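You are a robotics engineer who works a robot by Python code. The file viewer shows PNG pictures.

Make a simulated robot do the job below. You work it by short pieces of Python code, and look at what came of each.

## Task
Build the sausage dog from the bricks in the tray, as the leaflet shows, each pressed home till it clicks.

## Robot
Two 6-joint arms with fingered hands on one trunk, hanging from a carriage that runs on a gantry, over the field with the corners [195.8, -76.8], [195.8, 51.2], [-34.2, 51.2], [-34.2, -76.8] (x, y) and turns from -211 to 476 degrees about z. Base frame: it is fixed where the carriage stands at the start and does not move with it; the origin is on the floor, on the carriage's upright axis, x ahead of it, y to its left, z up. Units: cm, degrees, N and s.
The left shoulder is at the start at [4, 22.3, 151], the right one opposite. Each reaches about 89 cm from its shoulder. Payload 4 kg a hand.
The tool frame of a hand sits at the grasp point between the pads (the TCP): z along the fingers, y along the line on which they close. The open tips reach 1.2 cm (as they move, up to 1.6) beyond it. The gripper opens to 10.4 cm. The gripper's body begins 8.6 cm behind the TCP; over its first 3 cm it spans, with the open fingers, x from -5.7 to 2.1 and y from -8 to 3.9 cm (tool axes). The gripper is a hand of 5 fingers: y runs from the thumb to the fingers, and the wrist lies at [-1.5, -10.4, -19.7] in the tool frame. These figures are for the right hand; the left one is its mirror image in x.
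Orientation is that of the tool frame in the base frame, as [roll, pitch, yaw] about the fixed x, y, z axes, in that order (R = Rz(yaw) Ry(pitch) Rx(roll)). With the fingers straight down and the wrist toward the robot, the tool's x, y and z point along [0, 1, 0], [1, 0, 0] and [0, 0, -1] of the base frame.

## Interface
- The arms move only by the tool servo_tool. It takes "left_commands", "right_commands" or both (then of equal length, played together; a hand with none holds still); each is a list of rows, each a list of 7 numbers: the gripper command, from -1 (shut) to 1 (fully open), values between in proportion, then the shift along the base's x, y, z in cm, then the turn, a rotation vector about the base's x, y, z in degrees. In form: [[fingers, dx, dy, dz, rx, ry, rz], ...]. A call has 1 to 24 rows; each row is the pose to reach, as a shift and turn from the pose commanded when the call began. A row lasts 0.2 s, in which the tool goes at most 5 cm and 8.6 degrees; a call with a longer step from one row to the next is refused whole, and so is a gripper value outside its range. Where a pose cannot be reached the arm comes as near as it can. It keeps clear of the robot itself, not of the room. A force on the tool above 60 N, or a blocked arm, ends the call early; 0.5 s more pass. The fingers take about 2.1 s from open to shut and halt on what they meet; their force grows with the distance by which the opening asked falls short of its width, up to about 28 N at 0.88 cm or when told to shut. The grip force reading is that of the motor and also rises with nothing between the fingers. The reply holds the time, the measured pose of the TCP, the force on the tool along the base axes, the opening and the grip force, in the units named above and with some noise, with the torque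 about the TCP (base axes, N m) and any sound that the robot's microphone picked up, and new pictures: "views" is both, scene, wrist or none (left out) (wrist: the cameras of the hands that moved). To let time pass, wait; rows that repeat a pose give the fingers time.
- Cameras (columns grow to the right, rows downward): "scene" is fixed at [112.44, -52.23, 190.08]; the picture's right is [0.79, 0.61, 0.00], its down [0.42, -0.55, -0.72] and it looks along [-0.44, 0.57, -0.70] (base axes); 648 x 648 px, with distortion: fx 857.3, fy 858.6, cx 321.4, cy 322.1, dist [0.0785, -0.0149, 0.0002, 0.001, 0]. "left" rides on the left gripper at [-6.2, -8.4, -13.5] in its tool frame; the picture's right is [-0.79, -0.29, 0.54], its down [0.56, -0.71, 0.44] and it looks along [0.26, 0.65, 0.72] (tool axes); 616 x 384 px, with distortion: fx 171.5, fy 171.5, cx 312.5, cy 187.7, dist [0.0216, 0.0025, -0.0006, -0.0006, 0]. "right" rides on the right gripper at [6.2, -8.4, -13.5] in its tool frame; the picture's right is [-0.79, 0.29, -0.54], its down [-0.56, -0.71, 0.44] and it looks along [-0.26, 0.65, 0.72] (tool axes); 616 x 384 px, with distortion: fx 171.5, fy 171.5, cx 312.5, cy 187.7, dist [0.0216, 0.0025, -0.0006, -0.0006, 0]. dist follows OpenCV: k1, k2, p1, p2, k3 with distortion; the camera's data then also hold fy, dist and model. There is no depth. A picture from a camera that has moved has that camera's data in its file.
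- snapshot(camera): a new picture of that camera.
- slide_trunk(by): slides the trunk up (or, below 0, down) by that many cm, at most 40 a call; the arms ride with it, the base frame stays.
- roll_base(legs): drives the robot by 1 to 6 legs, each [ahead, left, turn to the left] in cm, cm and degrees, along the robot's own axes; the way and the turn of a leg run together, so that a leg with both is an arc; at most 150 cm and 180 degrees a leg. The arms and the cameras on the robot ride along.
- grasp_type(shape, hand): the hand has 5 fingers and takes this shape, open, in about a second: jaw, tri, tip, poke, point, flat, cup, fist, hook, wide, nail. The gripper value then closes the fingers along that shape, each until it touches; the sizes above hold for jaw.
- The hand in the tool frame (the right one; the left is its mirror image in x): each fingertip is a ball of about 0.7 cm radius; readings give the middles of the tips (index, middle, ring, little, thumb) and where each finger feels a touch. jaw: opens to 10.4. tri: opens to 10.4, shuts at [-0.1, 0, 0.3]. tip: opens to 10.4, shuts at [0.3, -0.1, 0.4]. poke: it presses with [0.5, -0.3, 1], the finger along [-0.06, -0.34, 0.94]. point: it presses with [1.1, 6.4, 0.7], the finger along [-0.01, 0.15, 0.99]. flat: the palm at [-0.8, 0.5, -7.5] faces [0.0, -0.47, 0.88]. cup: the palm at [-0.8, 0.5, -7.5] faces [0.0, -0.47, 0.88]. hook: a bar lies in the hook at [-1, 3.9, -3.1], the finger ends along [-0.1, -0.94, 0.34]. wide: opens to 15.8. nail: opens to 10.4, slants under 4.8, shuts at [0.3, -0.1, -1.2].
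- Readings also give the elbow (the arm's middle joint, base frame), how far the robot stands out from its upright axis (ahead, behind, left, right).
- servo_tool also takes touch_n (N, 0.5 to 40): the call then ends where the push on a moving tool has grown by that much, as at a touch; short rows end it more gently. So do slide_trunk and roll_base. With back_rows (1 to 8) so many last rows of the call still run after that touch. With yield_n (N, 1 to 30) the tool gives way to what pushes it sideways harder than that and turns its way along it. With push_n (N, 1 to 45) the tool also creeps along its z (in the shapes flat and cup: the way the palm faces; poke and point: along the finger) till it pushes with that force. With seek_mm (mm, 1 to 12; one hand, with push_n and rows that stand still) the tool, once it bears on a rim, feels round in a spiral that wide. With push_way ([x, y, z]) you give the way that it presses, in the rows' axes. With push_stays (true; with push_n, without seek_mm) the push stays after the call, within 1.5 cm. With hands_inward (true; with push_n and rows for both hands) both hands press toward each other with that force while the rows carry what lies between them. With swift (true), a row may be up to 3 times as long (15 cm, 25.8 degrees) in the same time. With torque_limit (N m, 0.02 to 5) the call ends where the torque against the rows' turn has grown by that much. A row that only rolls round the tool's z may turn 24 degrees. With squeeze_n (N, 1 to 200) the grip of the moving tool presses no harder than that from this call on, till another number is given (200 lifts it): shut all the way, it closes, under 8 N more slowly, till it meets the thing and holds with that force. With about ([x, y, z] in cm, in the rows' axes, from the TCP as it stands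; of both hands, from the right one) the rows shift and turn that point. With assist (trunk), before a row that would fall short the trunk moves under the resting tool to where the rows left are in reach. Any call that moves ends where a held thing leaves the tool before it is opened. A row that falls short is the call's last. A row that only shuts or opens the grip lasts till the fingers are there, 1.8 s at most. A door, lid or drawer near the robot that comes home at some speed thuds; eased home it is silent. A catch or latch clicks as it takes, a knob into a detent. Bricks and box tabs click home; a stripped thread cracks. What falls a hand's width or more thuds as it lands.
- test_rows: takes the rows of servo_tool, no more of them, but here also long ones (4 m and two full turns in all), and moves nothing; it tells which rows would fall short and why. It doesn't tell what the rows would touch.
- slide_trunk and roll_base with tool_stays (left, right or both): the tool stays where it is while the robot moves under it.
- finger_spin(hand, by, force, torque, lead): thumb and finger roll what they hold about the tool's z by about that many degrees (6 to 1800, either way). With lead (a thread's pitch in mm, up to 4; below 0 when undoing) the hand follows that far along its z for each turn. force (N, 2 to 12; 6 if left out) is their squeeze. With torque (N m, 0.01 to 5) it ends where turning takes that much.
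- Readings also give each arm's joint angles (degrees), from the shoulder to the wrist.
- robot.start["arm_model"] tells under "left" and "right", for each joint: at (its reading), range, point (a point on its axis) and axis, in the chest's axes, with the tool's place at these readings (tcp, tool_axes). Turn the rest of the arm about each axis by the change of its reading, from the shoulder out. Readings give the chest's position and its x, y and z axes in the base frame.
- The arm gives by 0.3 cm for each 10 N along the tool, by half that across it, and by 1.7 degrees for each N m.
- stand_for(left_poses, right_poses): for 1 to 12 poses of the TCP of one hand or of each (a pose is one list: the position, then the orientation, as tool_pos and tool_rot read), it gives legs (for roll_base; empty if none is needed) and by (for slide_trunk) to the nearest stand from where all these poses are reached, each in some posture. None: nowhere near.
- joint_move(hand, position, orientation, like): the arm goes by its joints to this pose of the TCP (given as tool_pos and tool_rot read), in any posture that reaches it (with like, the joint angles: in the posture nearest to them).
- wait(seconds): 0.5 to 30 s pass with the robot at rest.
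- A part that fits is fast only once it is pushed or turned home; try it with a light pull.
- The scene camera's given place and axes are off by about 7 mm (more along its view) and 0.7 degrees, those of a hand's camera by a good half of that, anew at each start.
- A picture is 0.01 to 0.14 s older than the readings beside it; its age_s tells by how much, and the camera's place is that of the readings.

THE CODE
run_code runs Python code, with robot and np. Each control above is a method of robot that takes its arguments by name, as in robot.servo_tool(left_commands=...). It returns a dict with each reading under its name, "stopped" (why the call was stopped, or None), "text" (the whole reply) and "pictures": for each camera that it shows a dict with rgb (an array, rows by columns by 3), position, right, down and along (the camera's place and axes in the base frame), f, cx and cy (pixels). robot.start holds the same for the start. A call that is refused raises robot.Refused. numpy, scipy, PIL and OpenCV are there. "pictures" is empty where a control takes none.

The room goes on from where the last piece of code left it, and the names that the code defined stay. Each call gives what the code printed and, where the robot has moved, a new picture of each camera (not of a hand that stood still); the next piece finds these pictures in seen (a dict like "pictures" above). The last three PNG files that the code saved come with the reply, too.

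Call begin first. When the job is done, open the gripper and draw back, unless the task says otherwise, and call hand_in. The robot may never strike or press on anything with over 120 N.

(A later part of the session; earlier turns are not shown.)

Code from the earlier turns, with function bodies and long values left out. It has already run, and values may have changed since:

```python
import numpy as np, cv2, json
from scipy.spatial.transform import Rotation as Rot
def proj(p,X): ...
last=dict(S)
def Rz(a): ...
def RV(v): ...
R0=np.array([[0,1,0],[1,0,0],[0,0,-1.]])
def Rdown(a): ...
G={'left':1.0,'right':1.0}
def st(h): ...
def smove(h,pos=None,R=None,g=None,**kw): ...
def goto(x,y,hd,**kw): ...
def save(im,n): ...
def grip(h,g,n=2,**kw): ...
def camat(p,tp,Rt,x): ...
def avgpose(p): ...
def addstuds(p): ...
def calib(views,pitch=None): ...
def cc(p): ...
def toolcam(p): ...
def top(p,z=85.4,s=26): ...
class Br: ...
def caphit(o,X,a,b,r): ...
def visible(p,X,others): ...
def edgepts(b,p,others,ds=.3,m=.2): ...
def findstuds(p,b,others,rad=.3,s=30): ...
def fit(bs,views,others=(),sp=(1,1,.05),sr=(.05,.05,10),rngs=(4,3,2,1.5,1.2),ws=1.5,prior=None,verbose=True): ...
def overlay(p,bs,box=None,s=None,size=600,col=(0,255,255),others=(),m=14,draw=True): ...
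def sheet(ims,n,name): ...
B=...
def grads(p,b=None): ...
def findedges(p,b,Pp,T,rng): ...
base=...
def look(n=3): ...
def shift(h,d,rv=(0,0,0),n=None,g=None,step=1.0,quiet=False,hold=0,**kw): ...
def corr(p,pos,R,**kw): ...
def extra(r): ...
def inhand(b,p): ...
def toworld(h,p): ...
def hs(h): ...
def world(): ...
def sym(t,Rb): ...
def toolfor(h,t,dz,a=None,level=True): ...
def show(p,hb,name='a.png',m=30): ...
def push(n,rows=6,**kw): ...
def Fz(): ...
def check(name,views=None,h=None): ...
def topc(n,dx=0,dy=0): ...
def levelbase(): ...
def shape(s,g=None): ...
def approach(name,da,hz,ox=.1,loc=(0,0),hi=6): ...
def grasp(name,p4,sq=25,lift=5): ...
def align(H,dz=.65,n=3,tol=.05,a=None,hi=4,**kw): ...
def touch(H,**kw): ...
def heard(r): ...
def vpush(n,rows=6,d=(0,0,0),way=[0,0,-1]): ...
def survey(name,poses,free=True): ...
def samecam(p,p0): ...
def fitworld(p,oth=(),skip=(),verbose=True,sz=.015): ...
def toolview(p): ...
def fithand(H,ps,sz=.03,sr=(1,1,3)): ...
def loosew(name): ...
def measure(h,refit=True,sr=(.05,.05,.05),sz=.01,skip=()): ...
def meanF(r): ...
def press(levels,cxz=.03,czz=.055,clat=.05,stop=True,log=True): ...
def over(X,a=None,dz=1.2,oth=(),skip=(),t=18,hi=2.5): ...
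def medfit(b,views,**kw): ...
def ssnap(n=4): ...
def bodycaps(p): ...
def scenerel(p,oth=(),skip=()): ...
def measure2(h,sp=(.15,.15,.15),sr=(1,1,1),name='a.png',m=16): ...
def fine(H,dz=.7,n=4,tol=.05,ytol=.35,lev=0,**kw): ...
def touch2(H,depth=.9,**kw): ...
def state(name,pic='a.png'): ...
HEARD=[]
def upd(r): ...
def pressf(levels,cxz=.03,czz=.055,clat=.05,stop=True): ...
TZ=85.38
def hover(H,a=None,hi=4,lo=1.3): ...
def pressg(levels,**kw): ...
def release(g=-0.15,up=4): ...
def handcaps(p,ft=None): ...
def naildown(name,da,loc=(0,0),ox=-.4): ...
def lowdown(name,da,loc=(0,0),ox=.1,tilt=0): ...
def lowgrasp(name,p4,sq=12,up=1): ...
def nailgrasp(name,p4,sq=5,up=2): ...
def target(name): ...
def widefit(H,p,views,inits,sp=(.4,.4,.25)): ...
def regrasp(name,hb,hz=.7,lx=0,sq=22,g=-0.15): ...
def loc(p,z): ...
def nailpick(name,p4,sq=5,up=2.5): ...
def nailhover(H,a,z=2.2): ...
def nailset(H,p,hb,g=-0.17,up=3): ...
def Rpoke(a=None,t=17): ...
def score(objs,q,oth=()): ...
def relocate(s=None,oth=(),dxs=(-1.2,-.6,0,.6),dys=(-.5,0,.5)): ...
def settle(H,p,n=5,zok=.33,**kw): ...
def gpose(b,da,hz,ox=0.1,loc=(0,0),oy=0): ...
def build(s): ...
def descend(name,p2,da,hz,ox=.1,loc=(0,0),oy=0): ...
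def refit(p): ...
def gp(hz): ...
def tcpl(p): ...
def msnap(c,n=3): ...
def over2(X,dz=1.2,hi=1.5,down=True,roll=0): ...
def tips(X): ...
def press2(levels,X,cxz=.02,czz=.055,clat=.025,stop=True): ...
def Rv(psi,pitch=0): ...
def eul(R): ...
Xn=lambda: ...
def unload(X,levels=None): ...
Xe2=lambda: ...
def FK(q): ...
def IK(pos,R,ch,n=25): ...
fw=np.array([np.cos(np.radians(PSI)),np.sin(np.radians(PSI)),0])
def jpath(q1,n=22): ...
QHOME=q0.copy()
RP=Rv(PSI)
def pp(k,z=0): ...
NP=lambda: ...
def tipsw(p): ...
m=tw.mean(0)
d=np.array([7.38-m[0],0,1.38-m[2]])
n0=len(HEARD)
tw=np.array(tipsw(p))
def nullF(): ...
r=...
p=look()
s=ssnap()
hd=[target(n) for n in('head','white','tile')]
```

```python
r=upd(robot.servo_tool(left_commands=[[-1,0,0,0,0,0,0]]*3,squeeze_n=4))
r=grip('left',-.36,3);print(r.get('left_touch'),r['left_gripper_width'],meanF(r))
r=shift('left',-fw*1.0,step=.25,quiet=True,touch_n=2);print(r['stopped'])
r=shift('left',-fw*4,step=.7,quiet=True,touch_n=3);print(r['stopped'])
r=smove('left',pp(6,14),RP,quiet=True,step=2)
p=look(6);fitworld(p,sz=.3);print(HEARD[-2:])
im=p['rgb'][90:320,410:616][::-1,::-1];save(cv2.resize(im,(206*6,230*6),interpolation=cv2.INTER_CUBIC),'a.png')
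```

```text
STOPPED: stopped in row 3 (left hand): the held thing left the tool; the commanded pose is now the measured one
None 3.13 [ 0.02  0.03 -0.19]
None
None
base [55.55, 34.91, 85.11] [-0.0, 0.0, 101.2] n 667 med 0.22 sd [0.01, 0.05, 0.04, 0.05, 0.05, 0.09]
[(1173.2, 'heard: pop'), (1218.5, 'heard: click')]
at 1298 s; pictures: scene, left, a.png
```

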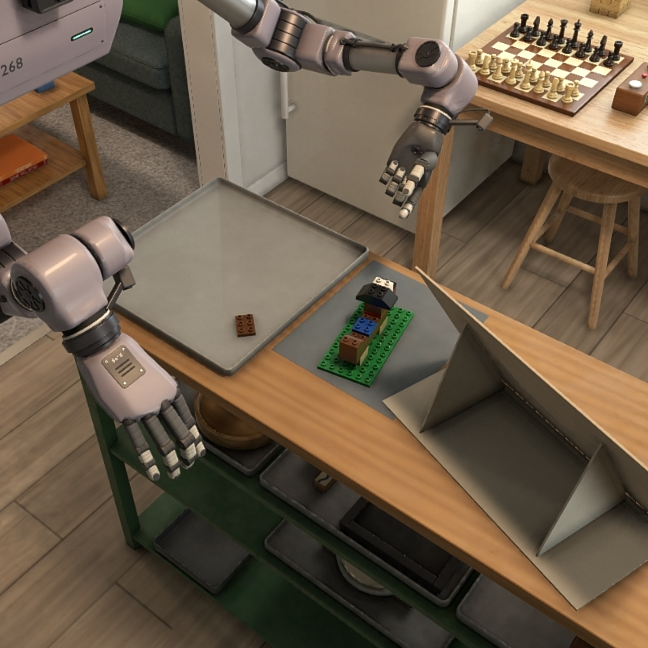

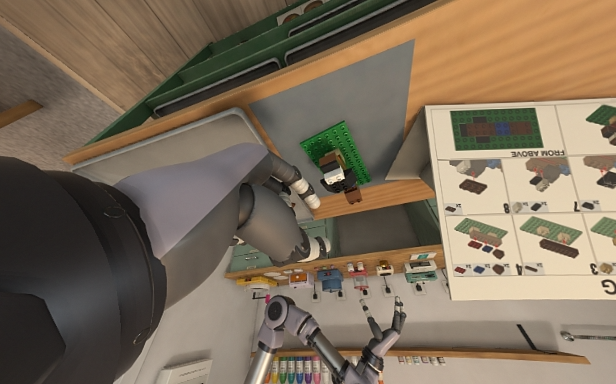

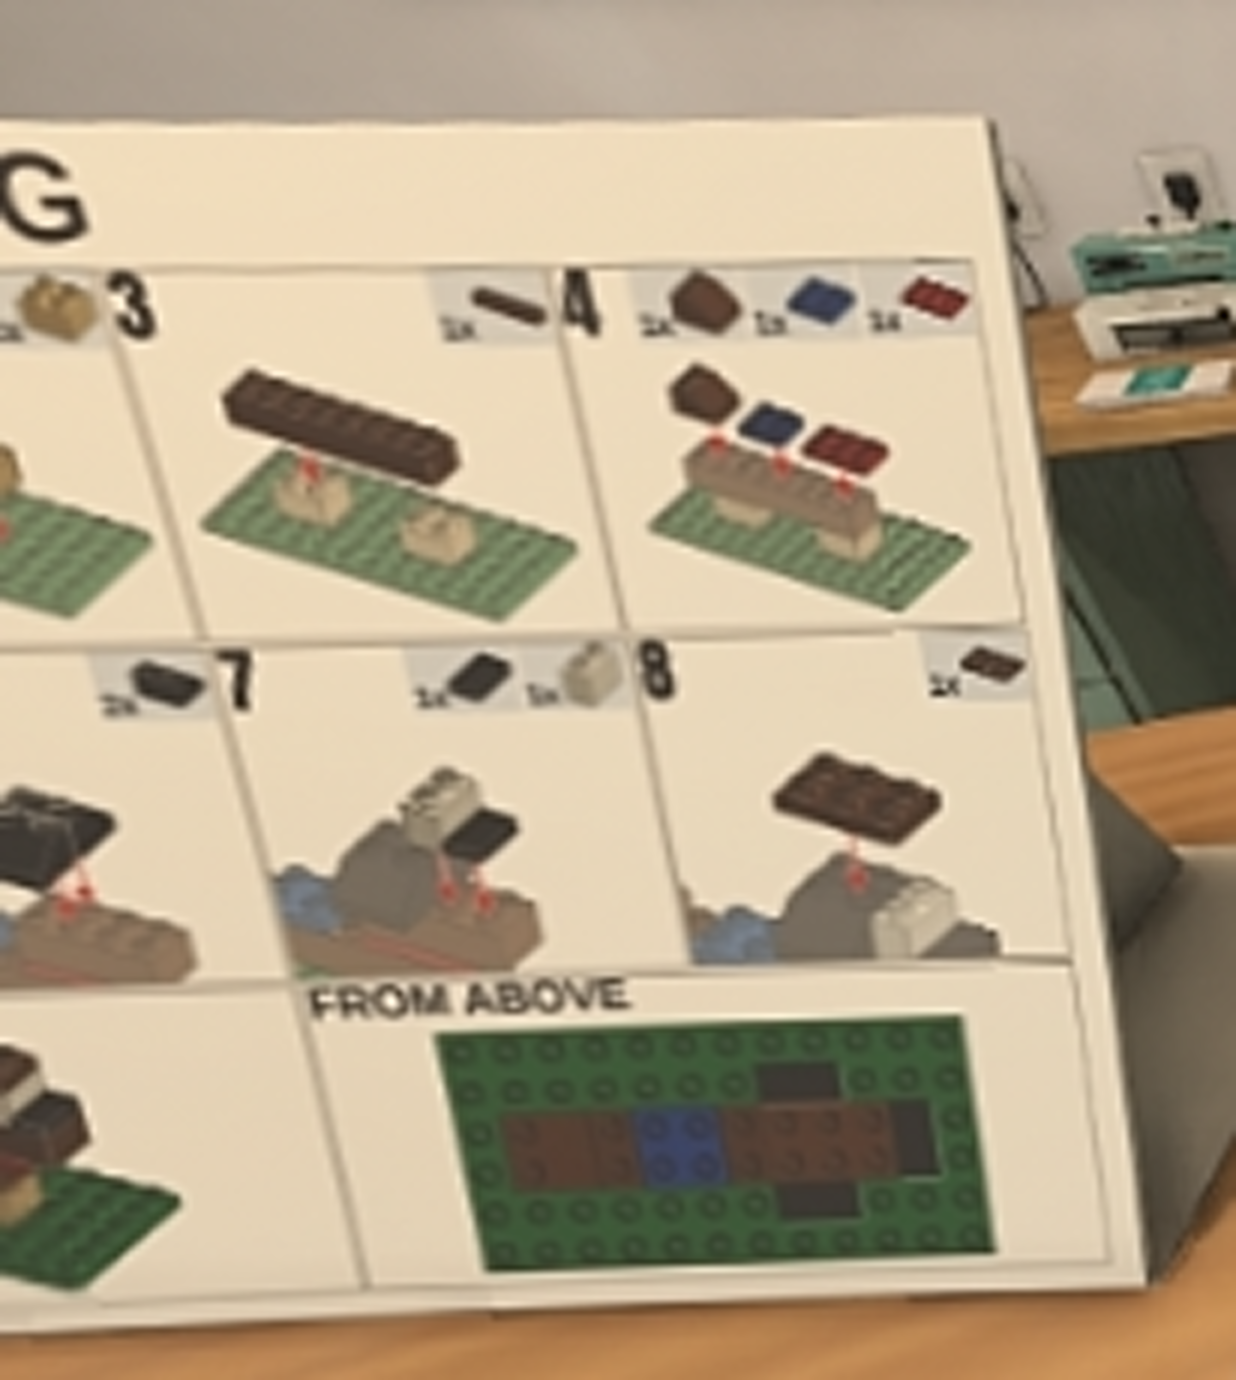

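```python
r=jpath(QHOME,24);st('left')
goto(-18,-12,0)
shape('nail',-0.17)
b=B['top'];b.pos[2]=TZ
pos,R=gpose(b,99,5,-.28)
r=smove('left',pos+[0,0,10],R,quiet=True);r=smove('left',pos,R,quiet=True);extra(r)
p=look();fit(b,[p],sp=(1,1,.05));s=ssnap()
sheet([overlay(p,b,m=24),overlay(s,b,m=24)],2,'a.png');print(last['left_fingertips'])
```

```text
every row is in reach
left fingertips at the last pose, as now bent (base frame): [[60.0, 54.0, 107.7], [57.2, 55.6, 112.8], [56.7, 57.2, 113.7], [56.3, 58.7, 114.3], [55.1, 54.4, 107.8]]
left pos [57.69, 54.64, 107.99] rot [-179.2, 0.2, 95.0] F [0.2, 1.3, 0.3] w 3.12 gf 0.0 q [14.8, 26.9, 0.0, 110.3, 22.3, -87.3, 13.3]
[-17.8, -12.61, 0.6] [59.7, 9.4, 46.2, 33.3]
left_ft_force: [-0.1, -0.6, 0.1] | left_ft_torque: [0.01, -0.02, 0.01] | left_gripper_width: 4.16 | left_grip_force: 0.0 | left joints allow a turn about the tool's z of: [150.0, -80.0] | stops so far: 2
top [36.98, 24.32, 85.4] [-0.0, 0.0, -42.7] n 83 med 0.12 sd [0.01, 0.03, 0.05, 0.05, 0.05, 0.44]
[[-0.72, 2.8, -1.07], [0.99, -0.43, -4.67], [2.59, -0.67, -5.47], [4.25, -1.02, -6.23], [-0.05, -3.07, -1.38]]
at 1313 s; pictures: scene, right, left, a.png
```

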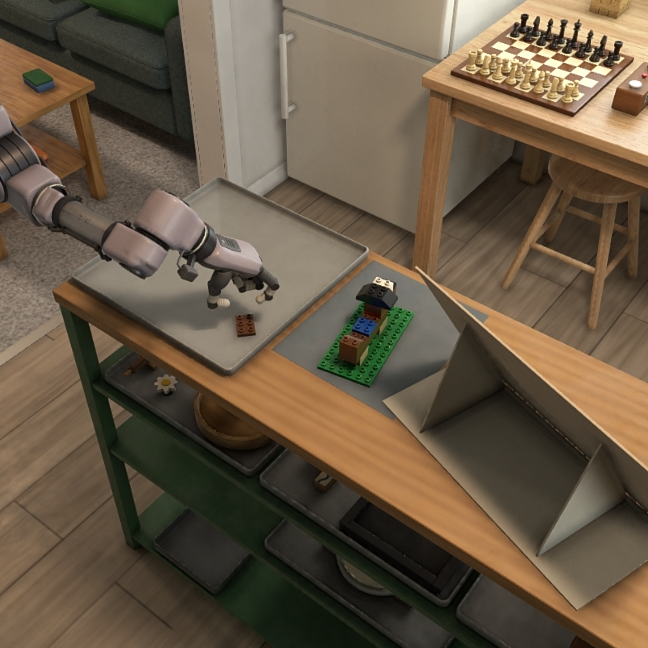

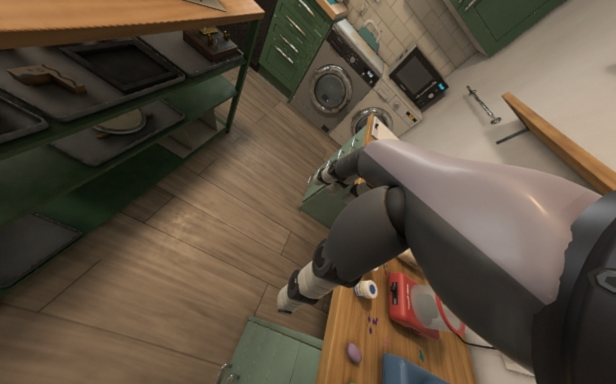

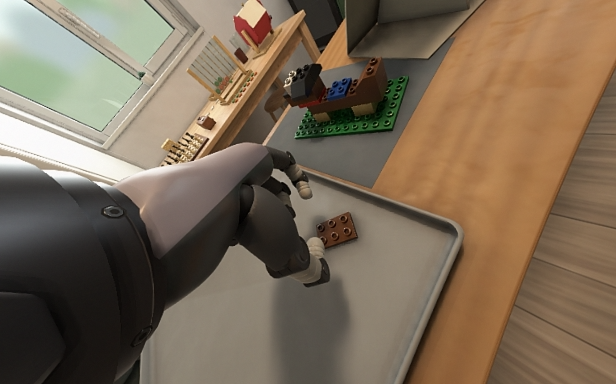

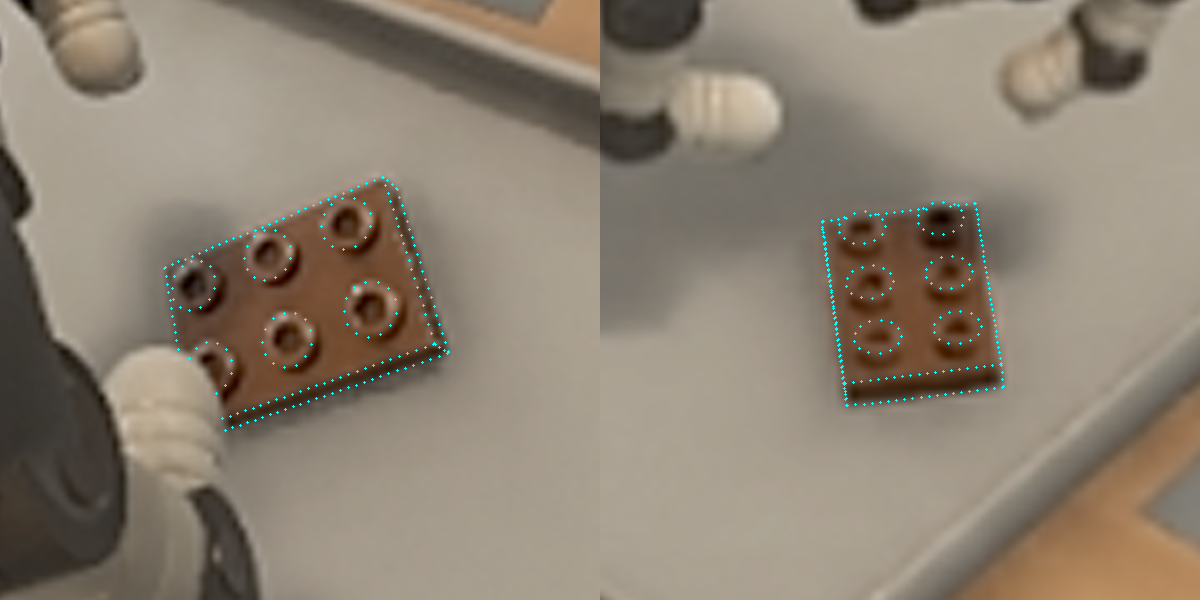

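```python
p4=naildown('top',99,ox=-.24)
h=inhand(b,p4)
if abs(h.pos[0]+.24)>.06:
    r=shift('left',p4['Rt'][:,0]*(h.pos[0]+.24)+[0,0,.3],quiet=True)
    r=shift('left',[0,0,-.7],n=8,touch_n=2.5,quiet=True)
    p4=look();b.pos[2]=TZ;fit(b,[p4],sp=(.3,.3,.02),rngs=(2,1.2));h=inhand(b,p4);print(hs(h),last['left_fingertips'])
    s=ssnap();sheet([overlay(p4,b,m=24),overlay(s,b,m=24)],2,'a.png')
```

```text
top [36.98, 24.31, 85.41] [-0.0, 0.0, -42.8] n 82 med 0.11 sd [0.01, 0.03, 0.05, 0.05, 0.05, 0.46]
top [37.11, 24.27, 85.38] [-0.0, 0.0, -42.1] n 69 med 0.23 sd [0.01, 0.02, 0.03, 0.05, 0.05, 0.54]
left pos [36.86, 24.33, 85.09] rot [-179.9, -0.1, 146.6] F [-0.3, -0.8, 0.9] w 4.15 gf 0.0 q [17.7, 1.6, 0.0, 62.3, -32.7, -61.6, 67.1]
left_ft_force: [-0.3, -0.8, 0.9] | left_ft_torque: [-0.01, -0.01, 0.01] | left_gripper_width: 4.15 | left_grip_force: 0.0 | left_touch: [[-1.16, 2.42, -0.43], -, -, -, -] | left joints allow a turn about the tool's z of: [130.0, -60.0] | stops so far: 2 | stopped in row 9 (left hand): the force on the tool changed by as much as was asked; the commanded pose now lies on the row's line, as far along as the tool got
top [37.04, 24.34, 85.38] [-0.0, 0.0, -42.5] n 60 med 0.18 sd [0.02, 0.02, 0.02, 0.05, 0.05, 0.62]
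in hand [-0.18, 0.12, -0.28] yaw -99.0 tilt about tool x 0.1 about tool y 0.0 [[-0.75, 2.82, -1.18], [0.99, -0.43, -4.67], [2.59, -0.67, -5.47], [4.25, -1.02, -6.23], [-0.05, -3.07, -1.38]]
top [37.0, 24.36, 85.38] [-0.0, 0.0, -42.4] n 59 med 0.22 sd [0.02, 0.02, 0.02, 0.05, 0.05, 0.66]
in hand [-0.18, 0.16, -0.36] yaw -98.9 tilt about tool x -0.0 about tool y -0.1 [[-0.93, 2.88, -1.12], [0.99, -0.43, -4.67], [2.59, -0.67, -5.47], [4.25, -1.02, -6.23], [0.03, -2.96, -1.42]]
at 1323 s; pictures: scene, left, a.png
```

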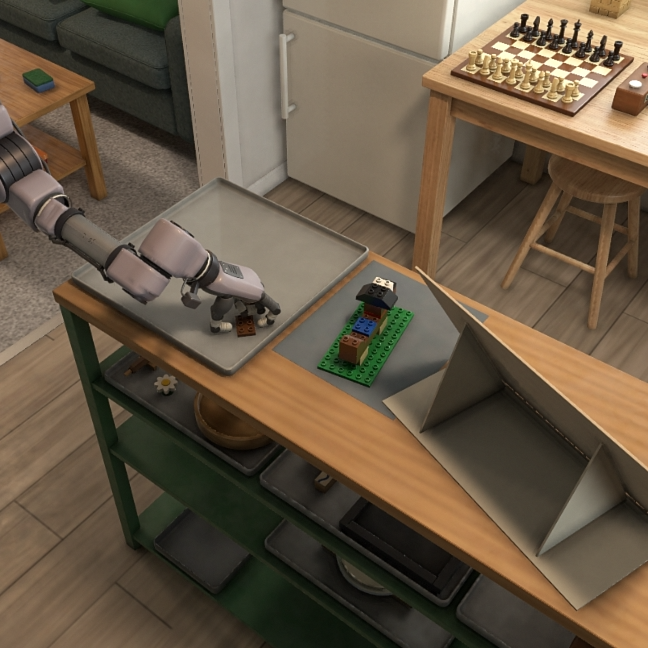

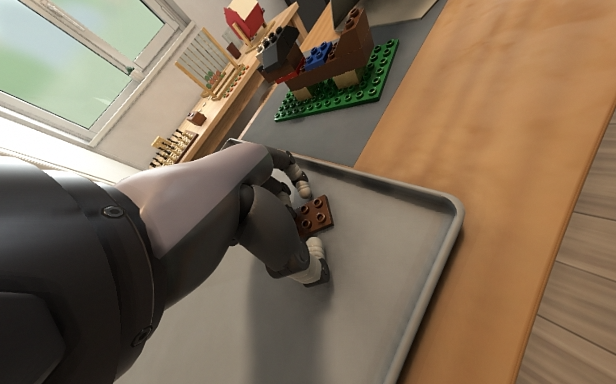

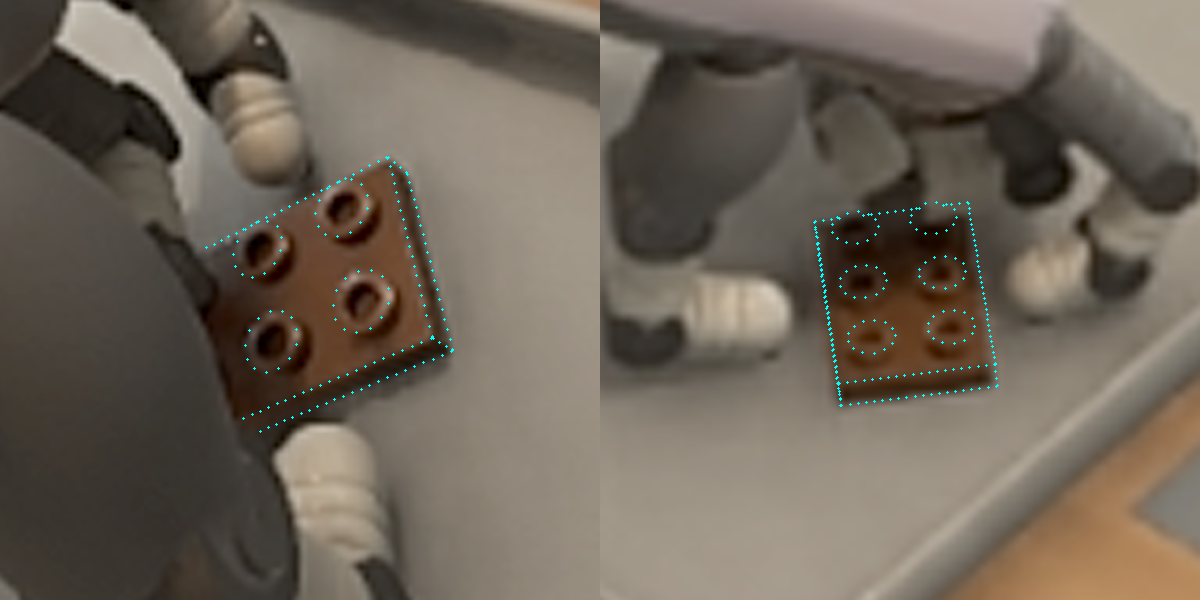

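```python
H,held=nailpick('top',p4,sq=5,up=1.6);print(held,hs(H),last['left_fingertips'])
r=upd(robot.wait(seconds=3));print(r.get('left_touch'),r['left_gripper_width'])
p=look(2);hb=toworld(H,p);fit(hb,[p],sp=(.2,.2,.1),sr=(5,5,5),rngs=(2,1.2),verbose=False);H2=inhand(hb,p);print(hs(H2))
s=ssnap();sheet([overlay(p,hb,m=20),overlay(s,hb,m=20,draw=False)],2,'c.png')
```

```text
[[-0.85, 1.55, -0.91], None, None, None, [-0.19, -1.78, -1.07]] 2.81
[[-0.52, 1.31, -0.79], None, None, None, [-0.1, -1.83, -0.59]] 2.53 4.7
0.76 in hand [-0.12, -0.17, -0.2] yaw -98.3 tilt about tool x -2.1 about tool y 1.8
0.77 in hand [-0.11, -0.16, -0.21] yaw -98.1 tilt about tool x -2.3 about tool y 2.9
0.75 in hand [-0.09, -0.08, -0.15] yaw -96.0 tilt about tool x 5.3 about tool y 4.3
True in hand [-0.11, -0.16, -0.21] yaw -98.1 tilt about tool x -2.3 about tool y 2.9 [[-0.75, 1.78, -1.11], [1.05, -0.29, -5.68], [2.77, -0.61, -6.42], [4.29, -0.87, -6.88], [0.04, -2.28, -1.31]]
[[-0.38, 1.31, -0.85], None, None, None, [-0.16, -1.87, -0.62]] 2.53
in hand [-0.13, -0.19, -0.24] yaw -98.2 tilt about tool x -2.1 about tool y 2.4
at 1331 s; pictures: scene, left, b.png, c.png
```

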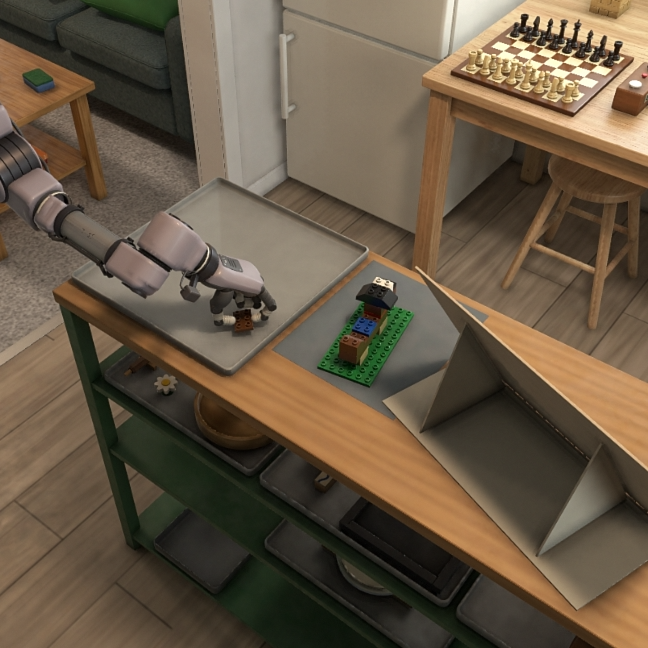

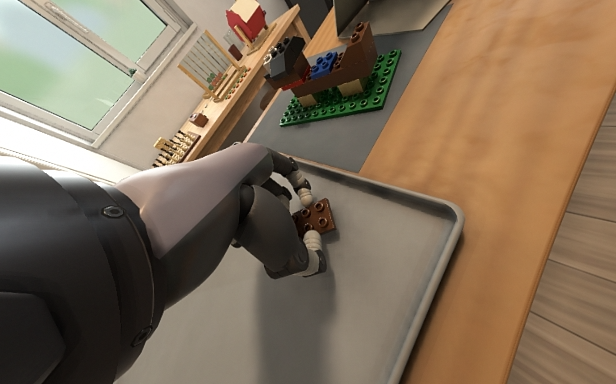

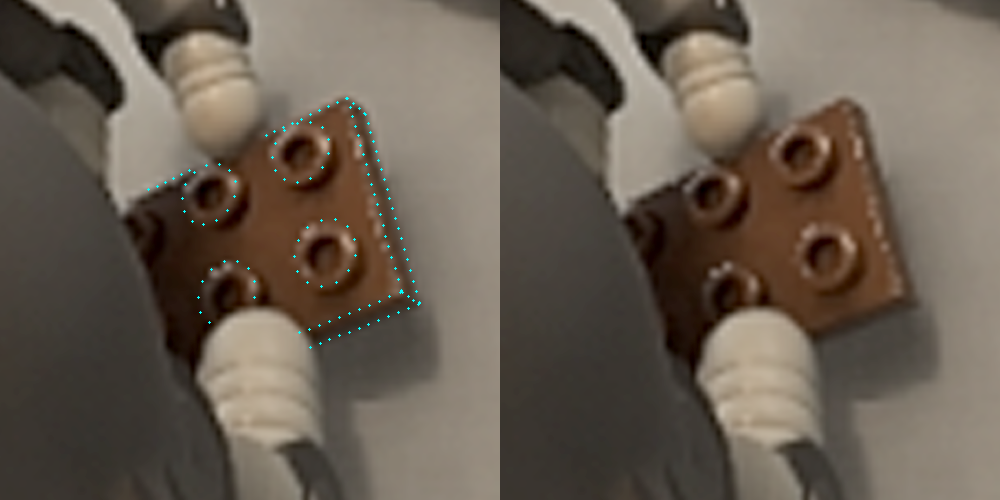

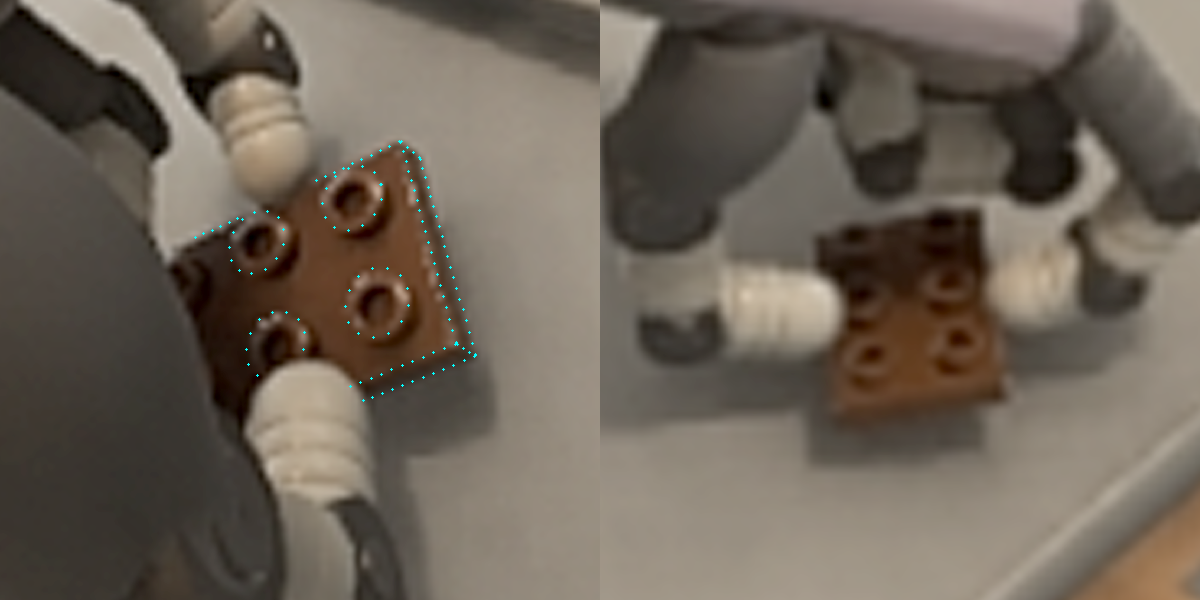

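```python
H=H2;levelbase()
r=shift('left',[0,0,3],step=.8,quiet=True)
r=smove('left',[36,26,99],Rdown(19),quiet=True,step=2.5);print(r.get('left_touch'),r['left_gripper_width'])
r=goto(-3,2,0);print(r.get('left_touch'),r['left_gripper_width'],last['left_tool_pos'])
p,hb,h=nailhover(H,base.yaw()-90+8,z=1.6)
```

```text
[[-0.36, 1.36, -0.6], None, None, None, [-0.02, -1.83, -0.53]] 2.43
[-3.24, 1.78, -0.2] [59.9, 9.4, 45.4, 33.3]
[[-0.52, 1.23, -0.59], None, None, None, [0.1, -1.79, -0.54]] 2.32 [51.14, 40.28, 99.02]
[[-0.48, 1.17, -0.63], None, None, None, [0.16, -1.82, -0.59]] 2.33
base [55.45, 34.81, 84.83] [0.0, 0.0, 101.1] n 613 med 0.28 sd [0.01, 0.01, 0.01, 0.05, 0.05, 0.07]
0.75 in hand [0.03, -0.23, 0.14] yaw -97.6 tilt about tool x -0.7 about tool y 4.8
0.74 in hand [0.04, -0.23, 0.14] yaw -97.6 tilt about tool x -0.7 about tool y 4.9
0.74 in hand [0.04, -0.22, 0.14] yaw -97.6 tilt about tool x -0.8 about tool y 5.0
off [0.02 0.07 1.36] [-0.5 -4.7  0.8]
at 1338 s; pictures: scene, right, left, a.png
```

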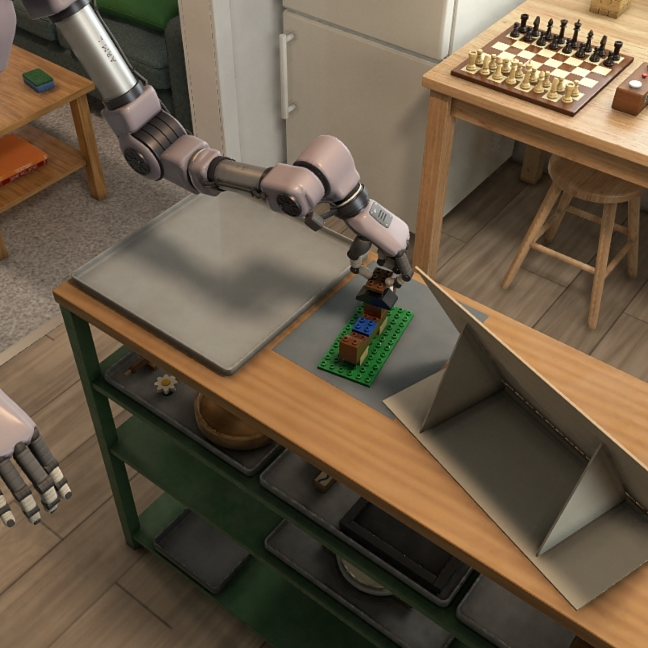

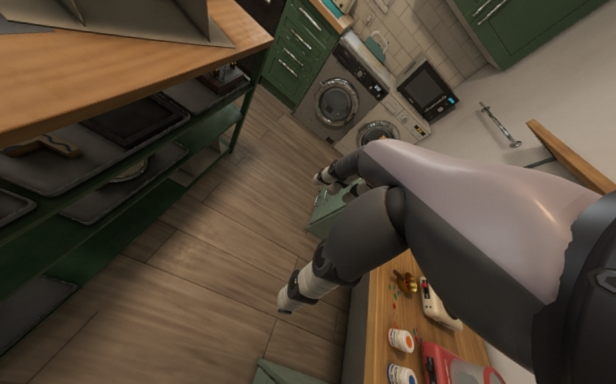

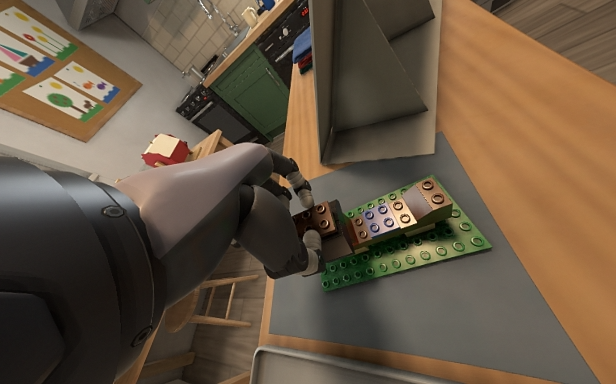

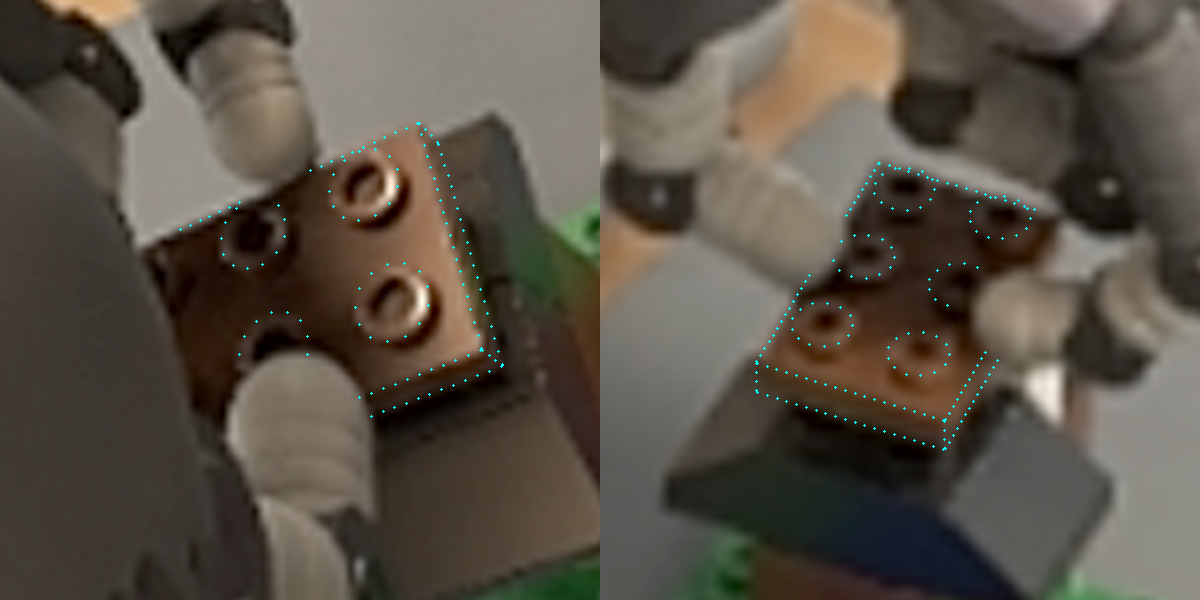

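```python
p,hb=nailset(h,p,hb);print(HEARD[-2:])
```

```text
[[-0.45, 1.19, -0.64], None, None, None, [0.29, -1.85, -0.59]]
in hand [0.04, -0.19, 0.21] yaw -97.8 tilt about tool x -0.1 about tool y 4.0 | off [0.11 0.16 0.51] rot [ 0.1 -3.8 -0.1] sd [0.02 0.03 0.03 0.69 1.   0.54] F [-0.3, 0.3, 1.0] plate [55.46 34.74 84.86] 101.0
top off [-0.06 -0.09 -0.4 ] rot [ 0.7  0.4 -0.3] sd [0.03 0.03 0.04 0.9  1.23 0.56] plate [55.41 34.83 84.85] 101.1
[(1173.2, 'heard: pop'), (1218.5, 'heard: click')]
at 1344 s; pictures: scene, left, b.png, a.png
```

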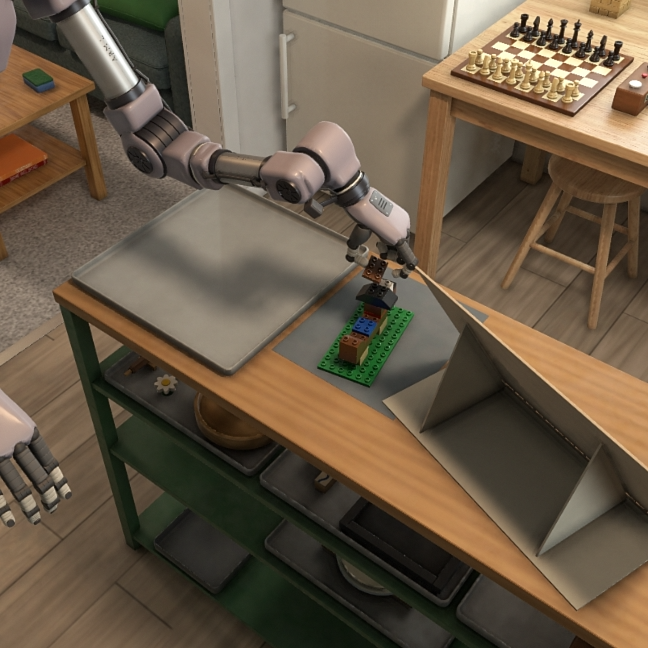

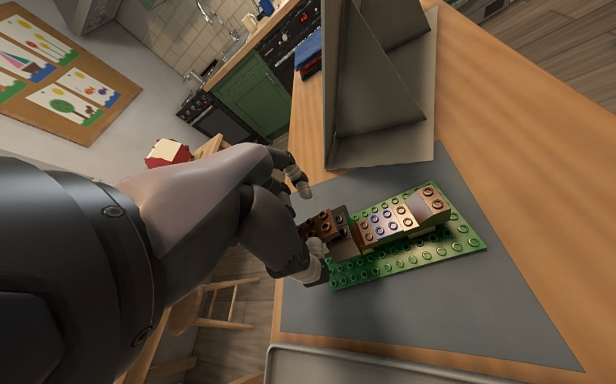

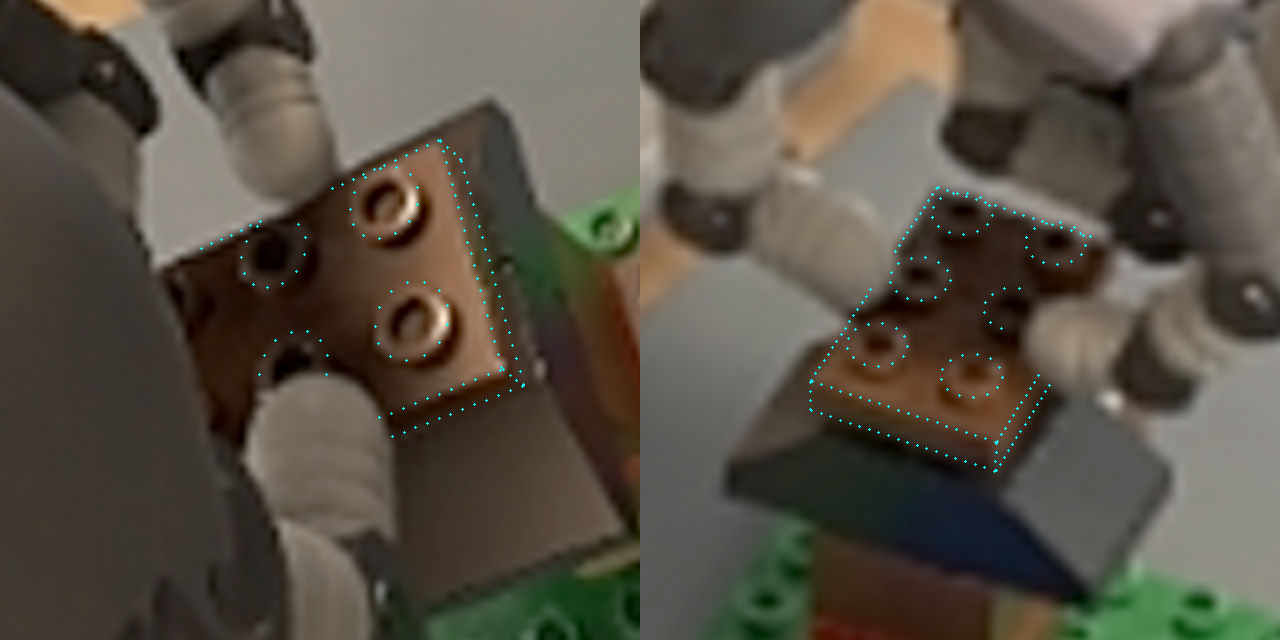

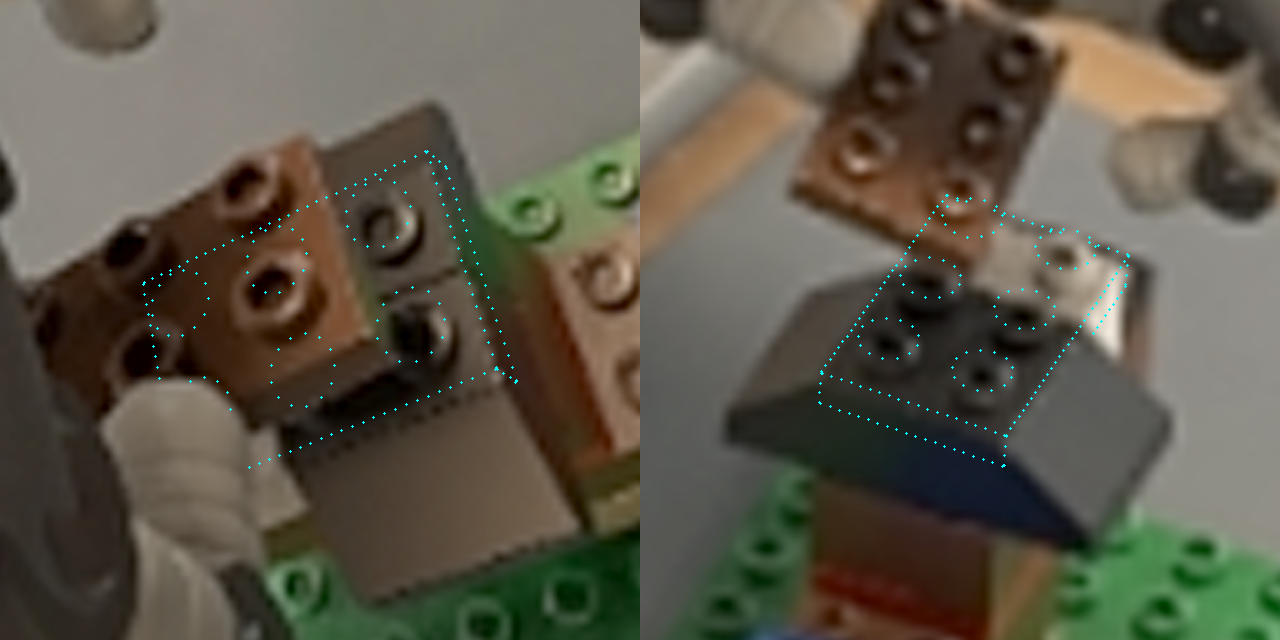

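```python
p=look(3);print(last['left_fingertips'],last['left_gripper_width'],last['text'].split('left_touch')[1][:80] if 'left_touch' in last['text'] else 'no touch')
s=scenerel(p,[])
res=[]
for tx in(-25,-12,12,25):
  for ty in(0,12):
    hh=h.copy();hh.pos=np.array([.05,-1.0,.45]);hh.R=R0.T@Rot.from_euler('zyx',[-98,tx,ty],degrees=True).as_matrix();b_=toworld(hh,p)
    fit(b_,[p,s],sp=(.6,.6,.6),sr=(12,12,10),rngs=(5,4,3,2,1.2),verbose=False)
    sc_=0;n=0
    for q in(p,s):
        Pp,T_,ID=edgepts(b_,q,[])
        qq,nn,w=findedges(q,b_,Pp,T_,1.2);e=((proj(q,b_.W(Pp))-qq)*nn).sum(1);sc_+=(w*np.exp(-e**2/.3)).sum();n+=len(e)
    res.append((sc_/n,b_));print(round(sc_/n,2),hs(inhand(b_,p)))
hb=max(res,key=lambda t:t[0])[1];t=target('top')
print('off',(base.R.T@(hb.pos-t.pos)).round(2),Rot.from_matrix(base.R.T@hb.R@sym(t,hb.R).T@base.R).as_rotvec(degrees=True).round(1))
sheet([overlay(p,hb,m=22),overlay(s,hb,m=22),overlay(p,hb,m=22,draw=False),overlay(s,hb,m=22,draw=False)],2,'a.png')
```

```text
[[-0.87, 2.83, -1.18], [1.01, -0.4, -4.7], [2.61, -0.66, -5.45], [4.18, -0.99, -6.13], [-0.07, -2.8, -1.41]] 4.19 : [-, -, -, -, [0.29, -2.27, -0.54]]
left_joint angles: [17.2, 10.8, 0.0, 89.2, 
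0.5 in hand [0.31, -0.77, 0.72] yaw -93.6 tilt about tool x 3.3 about tool y 12.5
0.44 in hand [0.42, -0.85, 1.03] yaw -95.7 tilt about tool x -16.5 about tool y 11.4
0.55 in hand [0.25, -0.78, 0.68] yaw -92.2 tilt about tool x 4.7 about tool y 11.2
0.55 in hand [0.25, -0.78, 0.68] yaw -92.2 tilt about tool x 4.9 about tool y 11.6
0.76 in hand [0.07, -0.82, 0.52] yaw -90.9 tilt about tool x 15.3 about tool y 3.8
0.55 in hand [0.26, -0.78, 0.67] yaw -92.2 tilt about tool x 5.5 about tool y 12.1
0.76 in hand [0.07, -0.82, 0.52] yaw -90.9 tilt about tool x 15.3 about tool y 3.7
0.76 in hand [0.07, -0.82, 0.52] yaw -90.9 tilt about tool x 15.3 about tool y 3.8
off [0.08 0.83 3.29] [15.2 -2.5  7.1]
at 1345 s; pictures: scene, a.png
```

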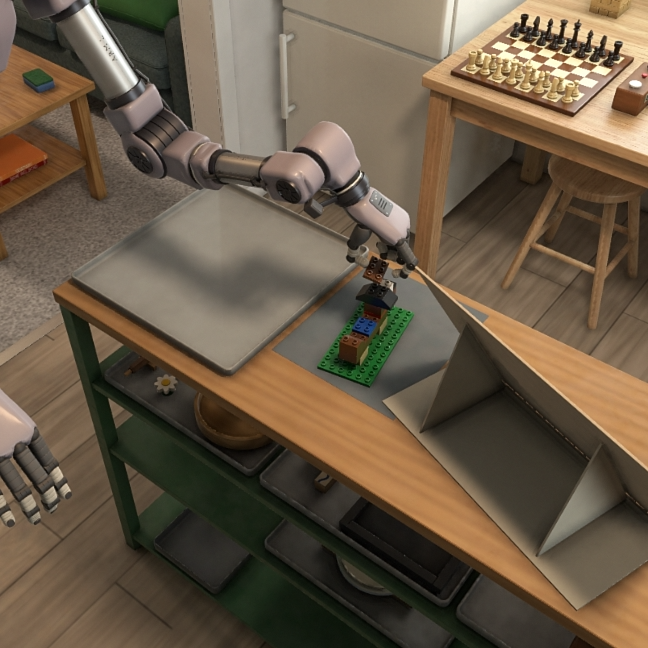

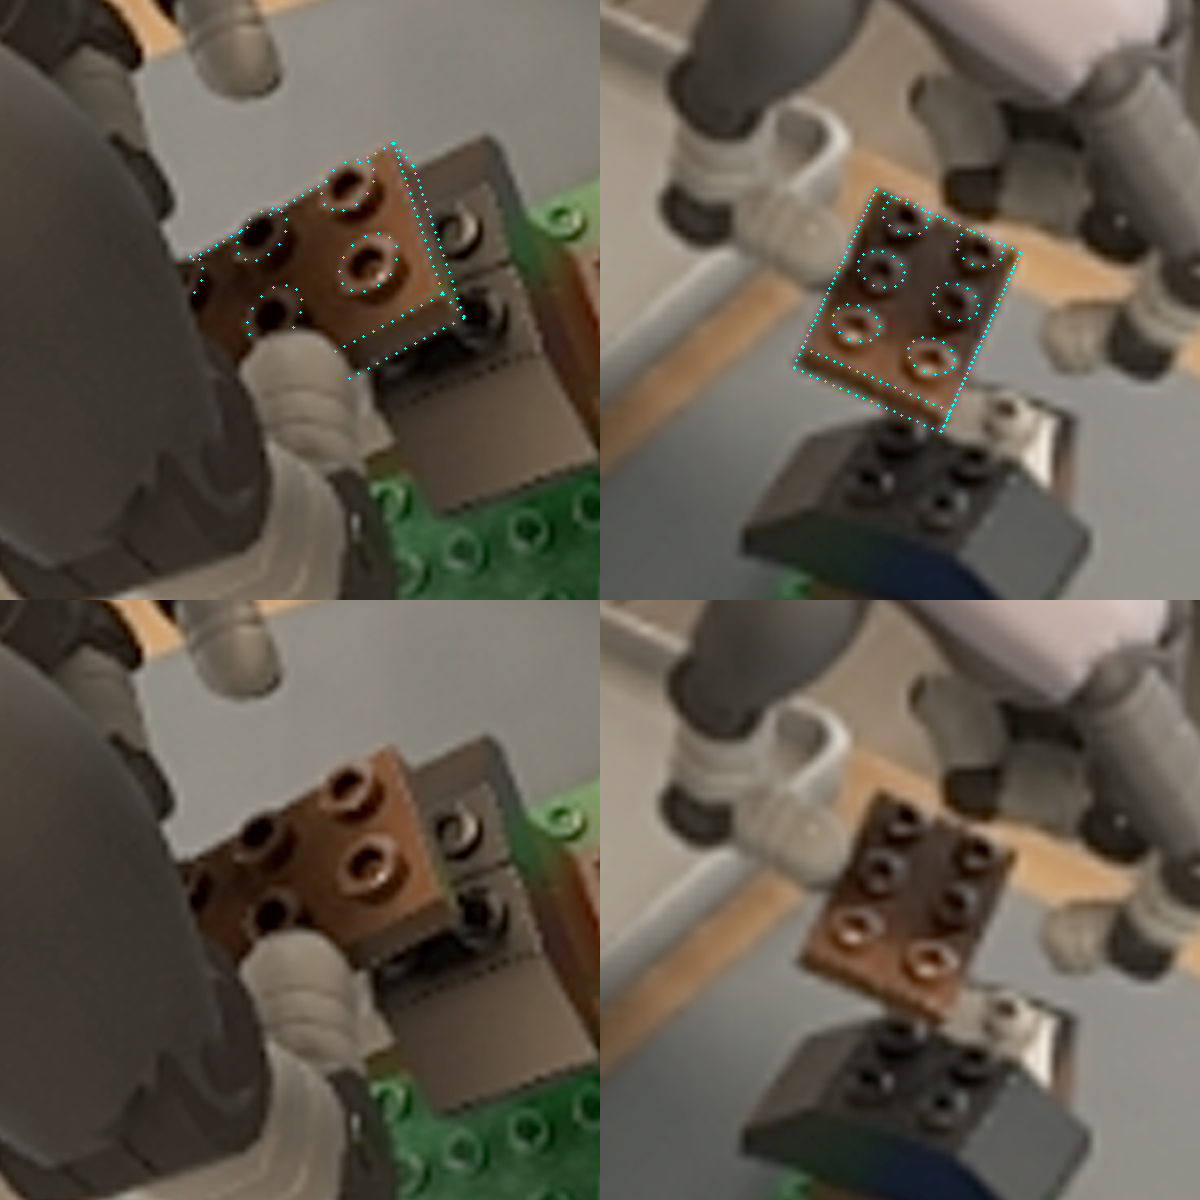

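```python
HS=inhand(hb,p)
NT=np.array([.2,-2.27,-.42])
def plan(p,hb,dz,dy=.1):
    N=p['tp']+p['Rt']@NT;t=target('top');Rf=sym(t,hb.R)
    Nl=hb.R.T@(N-hb.pos);Nw=t.pos+base.R@np.array([0,dy,dz])+Rf@Nl
    yaw=Rot.from_matrix(base.R.T@hb.R@Rf.T@base.R).as_rotvec(degrees=True)[2]
    Rn=Rz(-yaw)@p['Rt'];return Nw-Rn@NT,Rn,Nl
pos,Rn,Nl=plan(p,hb,1.7);print(Nl.round(2),(pos-p['tp']).round(2))
r=corr(p,pos,Rn,n=6,quiet=True,touch_n=2);print(r['stopped'],r.get('left_touch'))
def meas(H,name='a.png',sr=(6,6,4)):
    p=look(3);hb=toworld(H,p);fitworld(p,[hb],verbose=False);s=scenerel(p,[hb])
    fit(hb,[p,s],others=[o for o in world() if o.name!='base'],sp=(.3,.3,.3),sr=sr,rngs=(4,3,2,1.2),verbose=False);t=target('top')
    p['e']=base.R.T@(hb.pos-t.pos);p['er']=Rot.from_matrix(base.R.T@hb.R@sym(t,hb.R).T@base.R).as_rotvec(degrees=True)
    h=inhand(hb,p);print(hs(h),'| off',p['e'].round(2),p['er'].round(1),'F',meanF(last).round(1),'plate',base.pos.round(2),round(base.yaw(),1))
    if name: sheet([overlay(p,hb,m=22),overlay(s,hb,m=22)],2,name)
    return p,hb,h
p,hb,HS=meas(HS)
```

```text
[-0.17 -1.65  0.51] [ 0.56 -0.03 -2.  ]
None [None, None, None, None, [0.36, -2.06, -0.68]]
in hand [0.02, -0.52, 0.37] yaw -91.5 tilt about tool x 15.0 about tool y 3.7 | off [-0.08 -0.09  1.29] [14.8 -3.5 -0.4] F [0.4 0.4 0. ] plate [55.41 34.82 84.83] 101.0
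at 1347 s; pictures: scene, left, a.png
```

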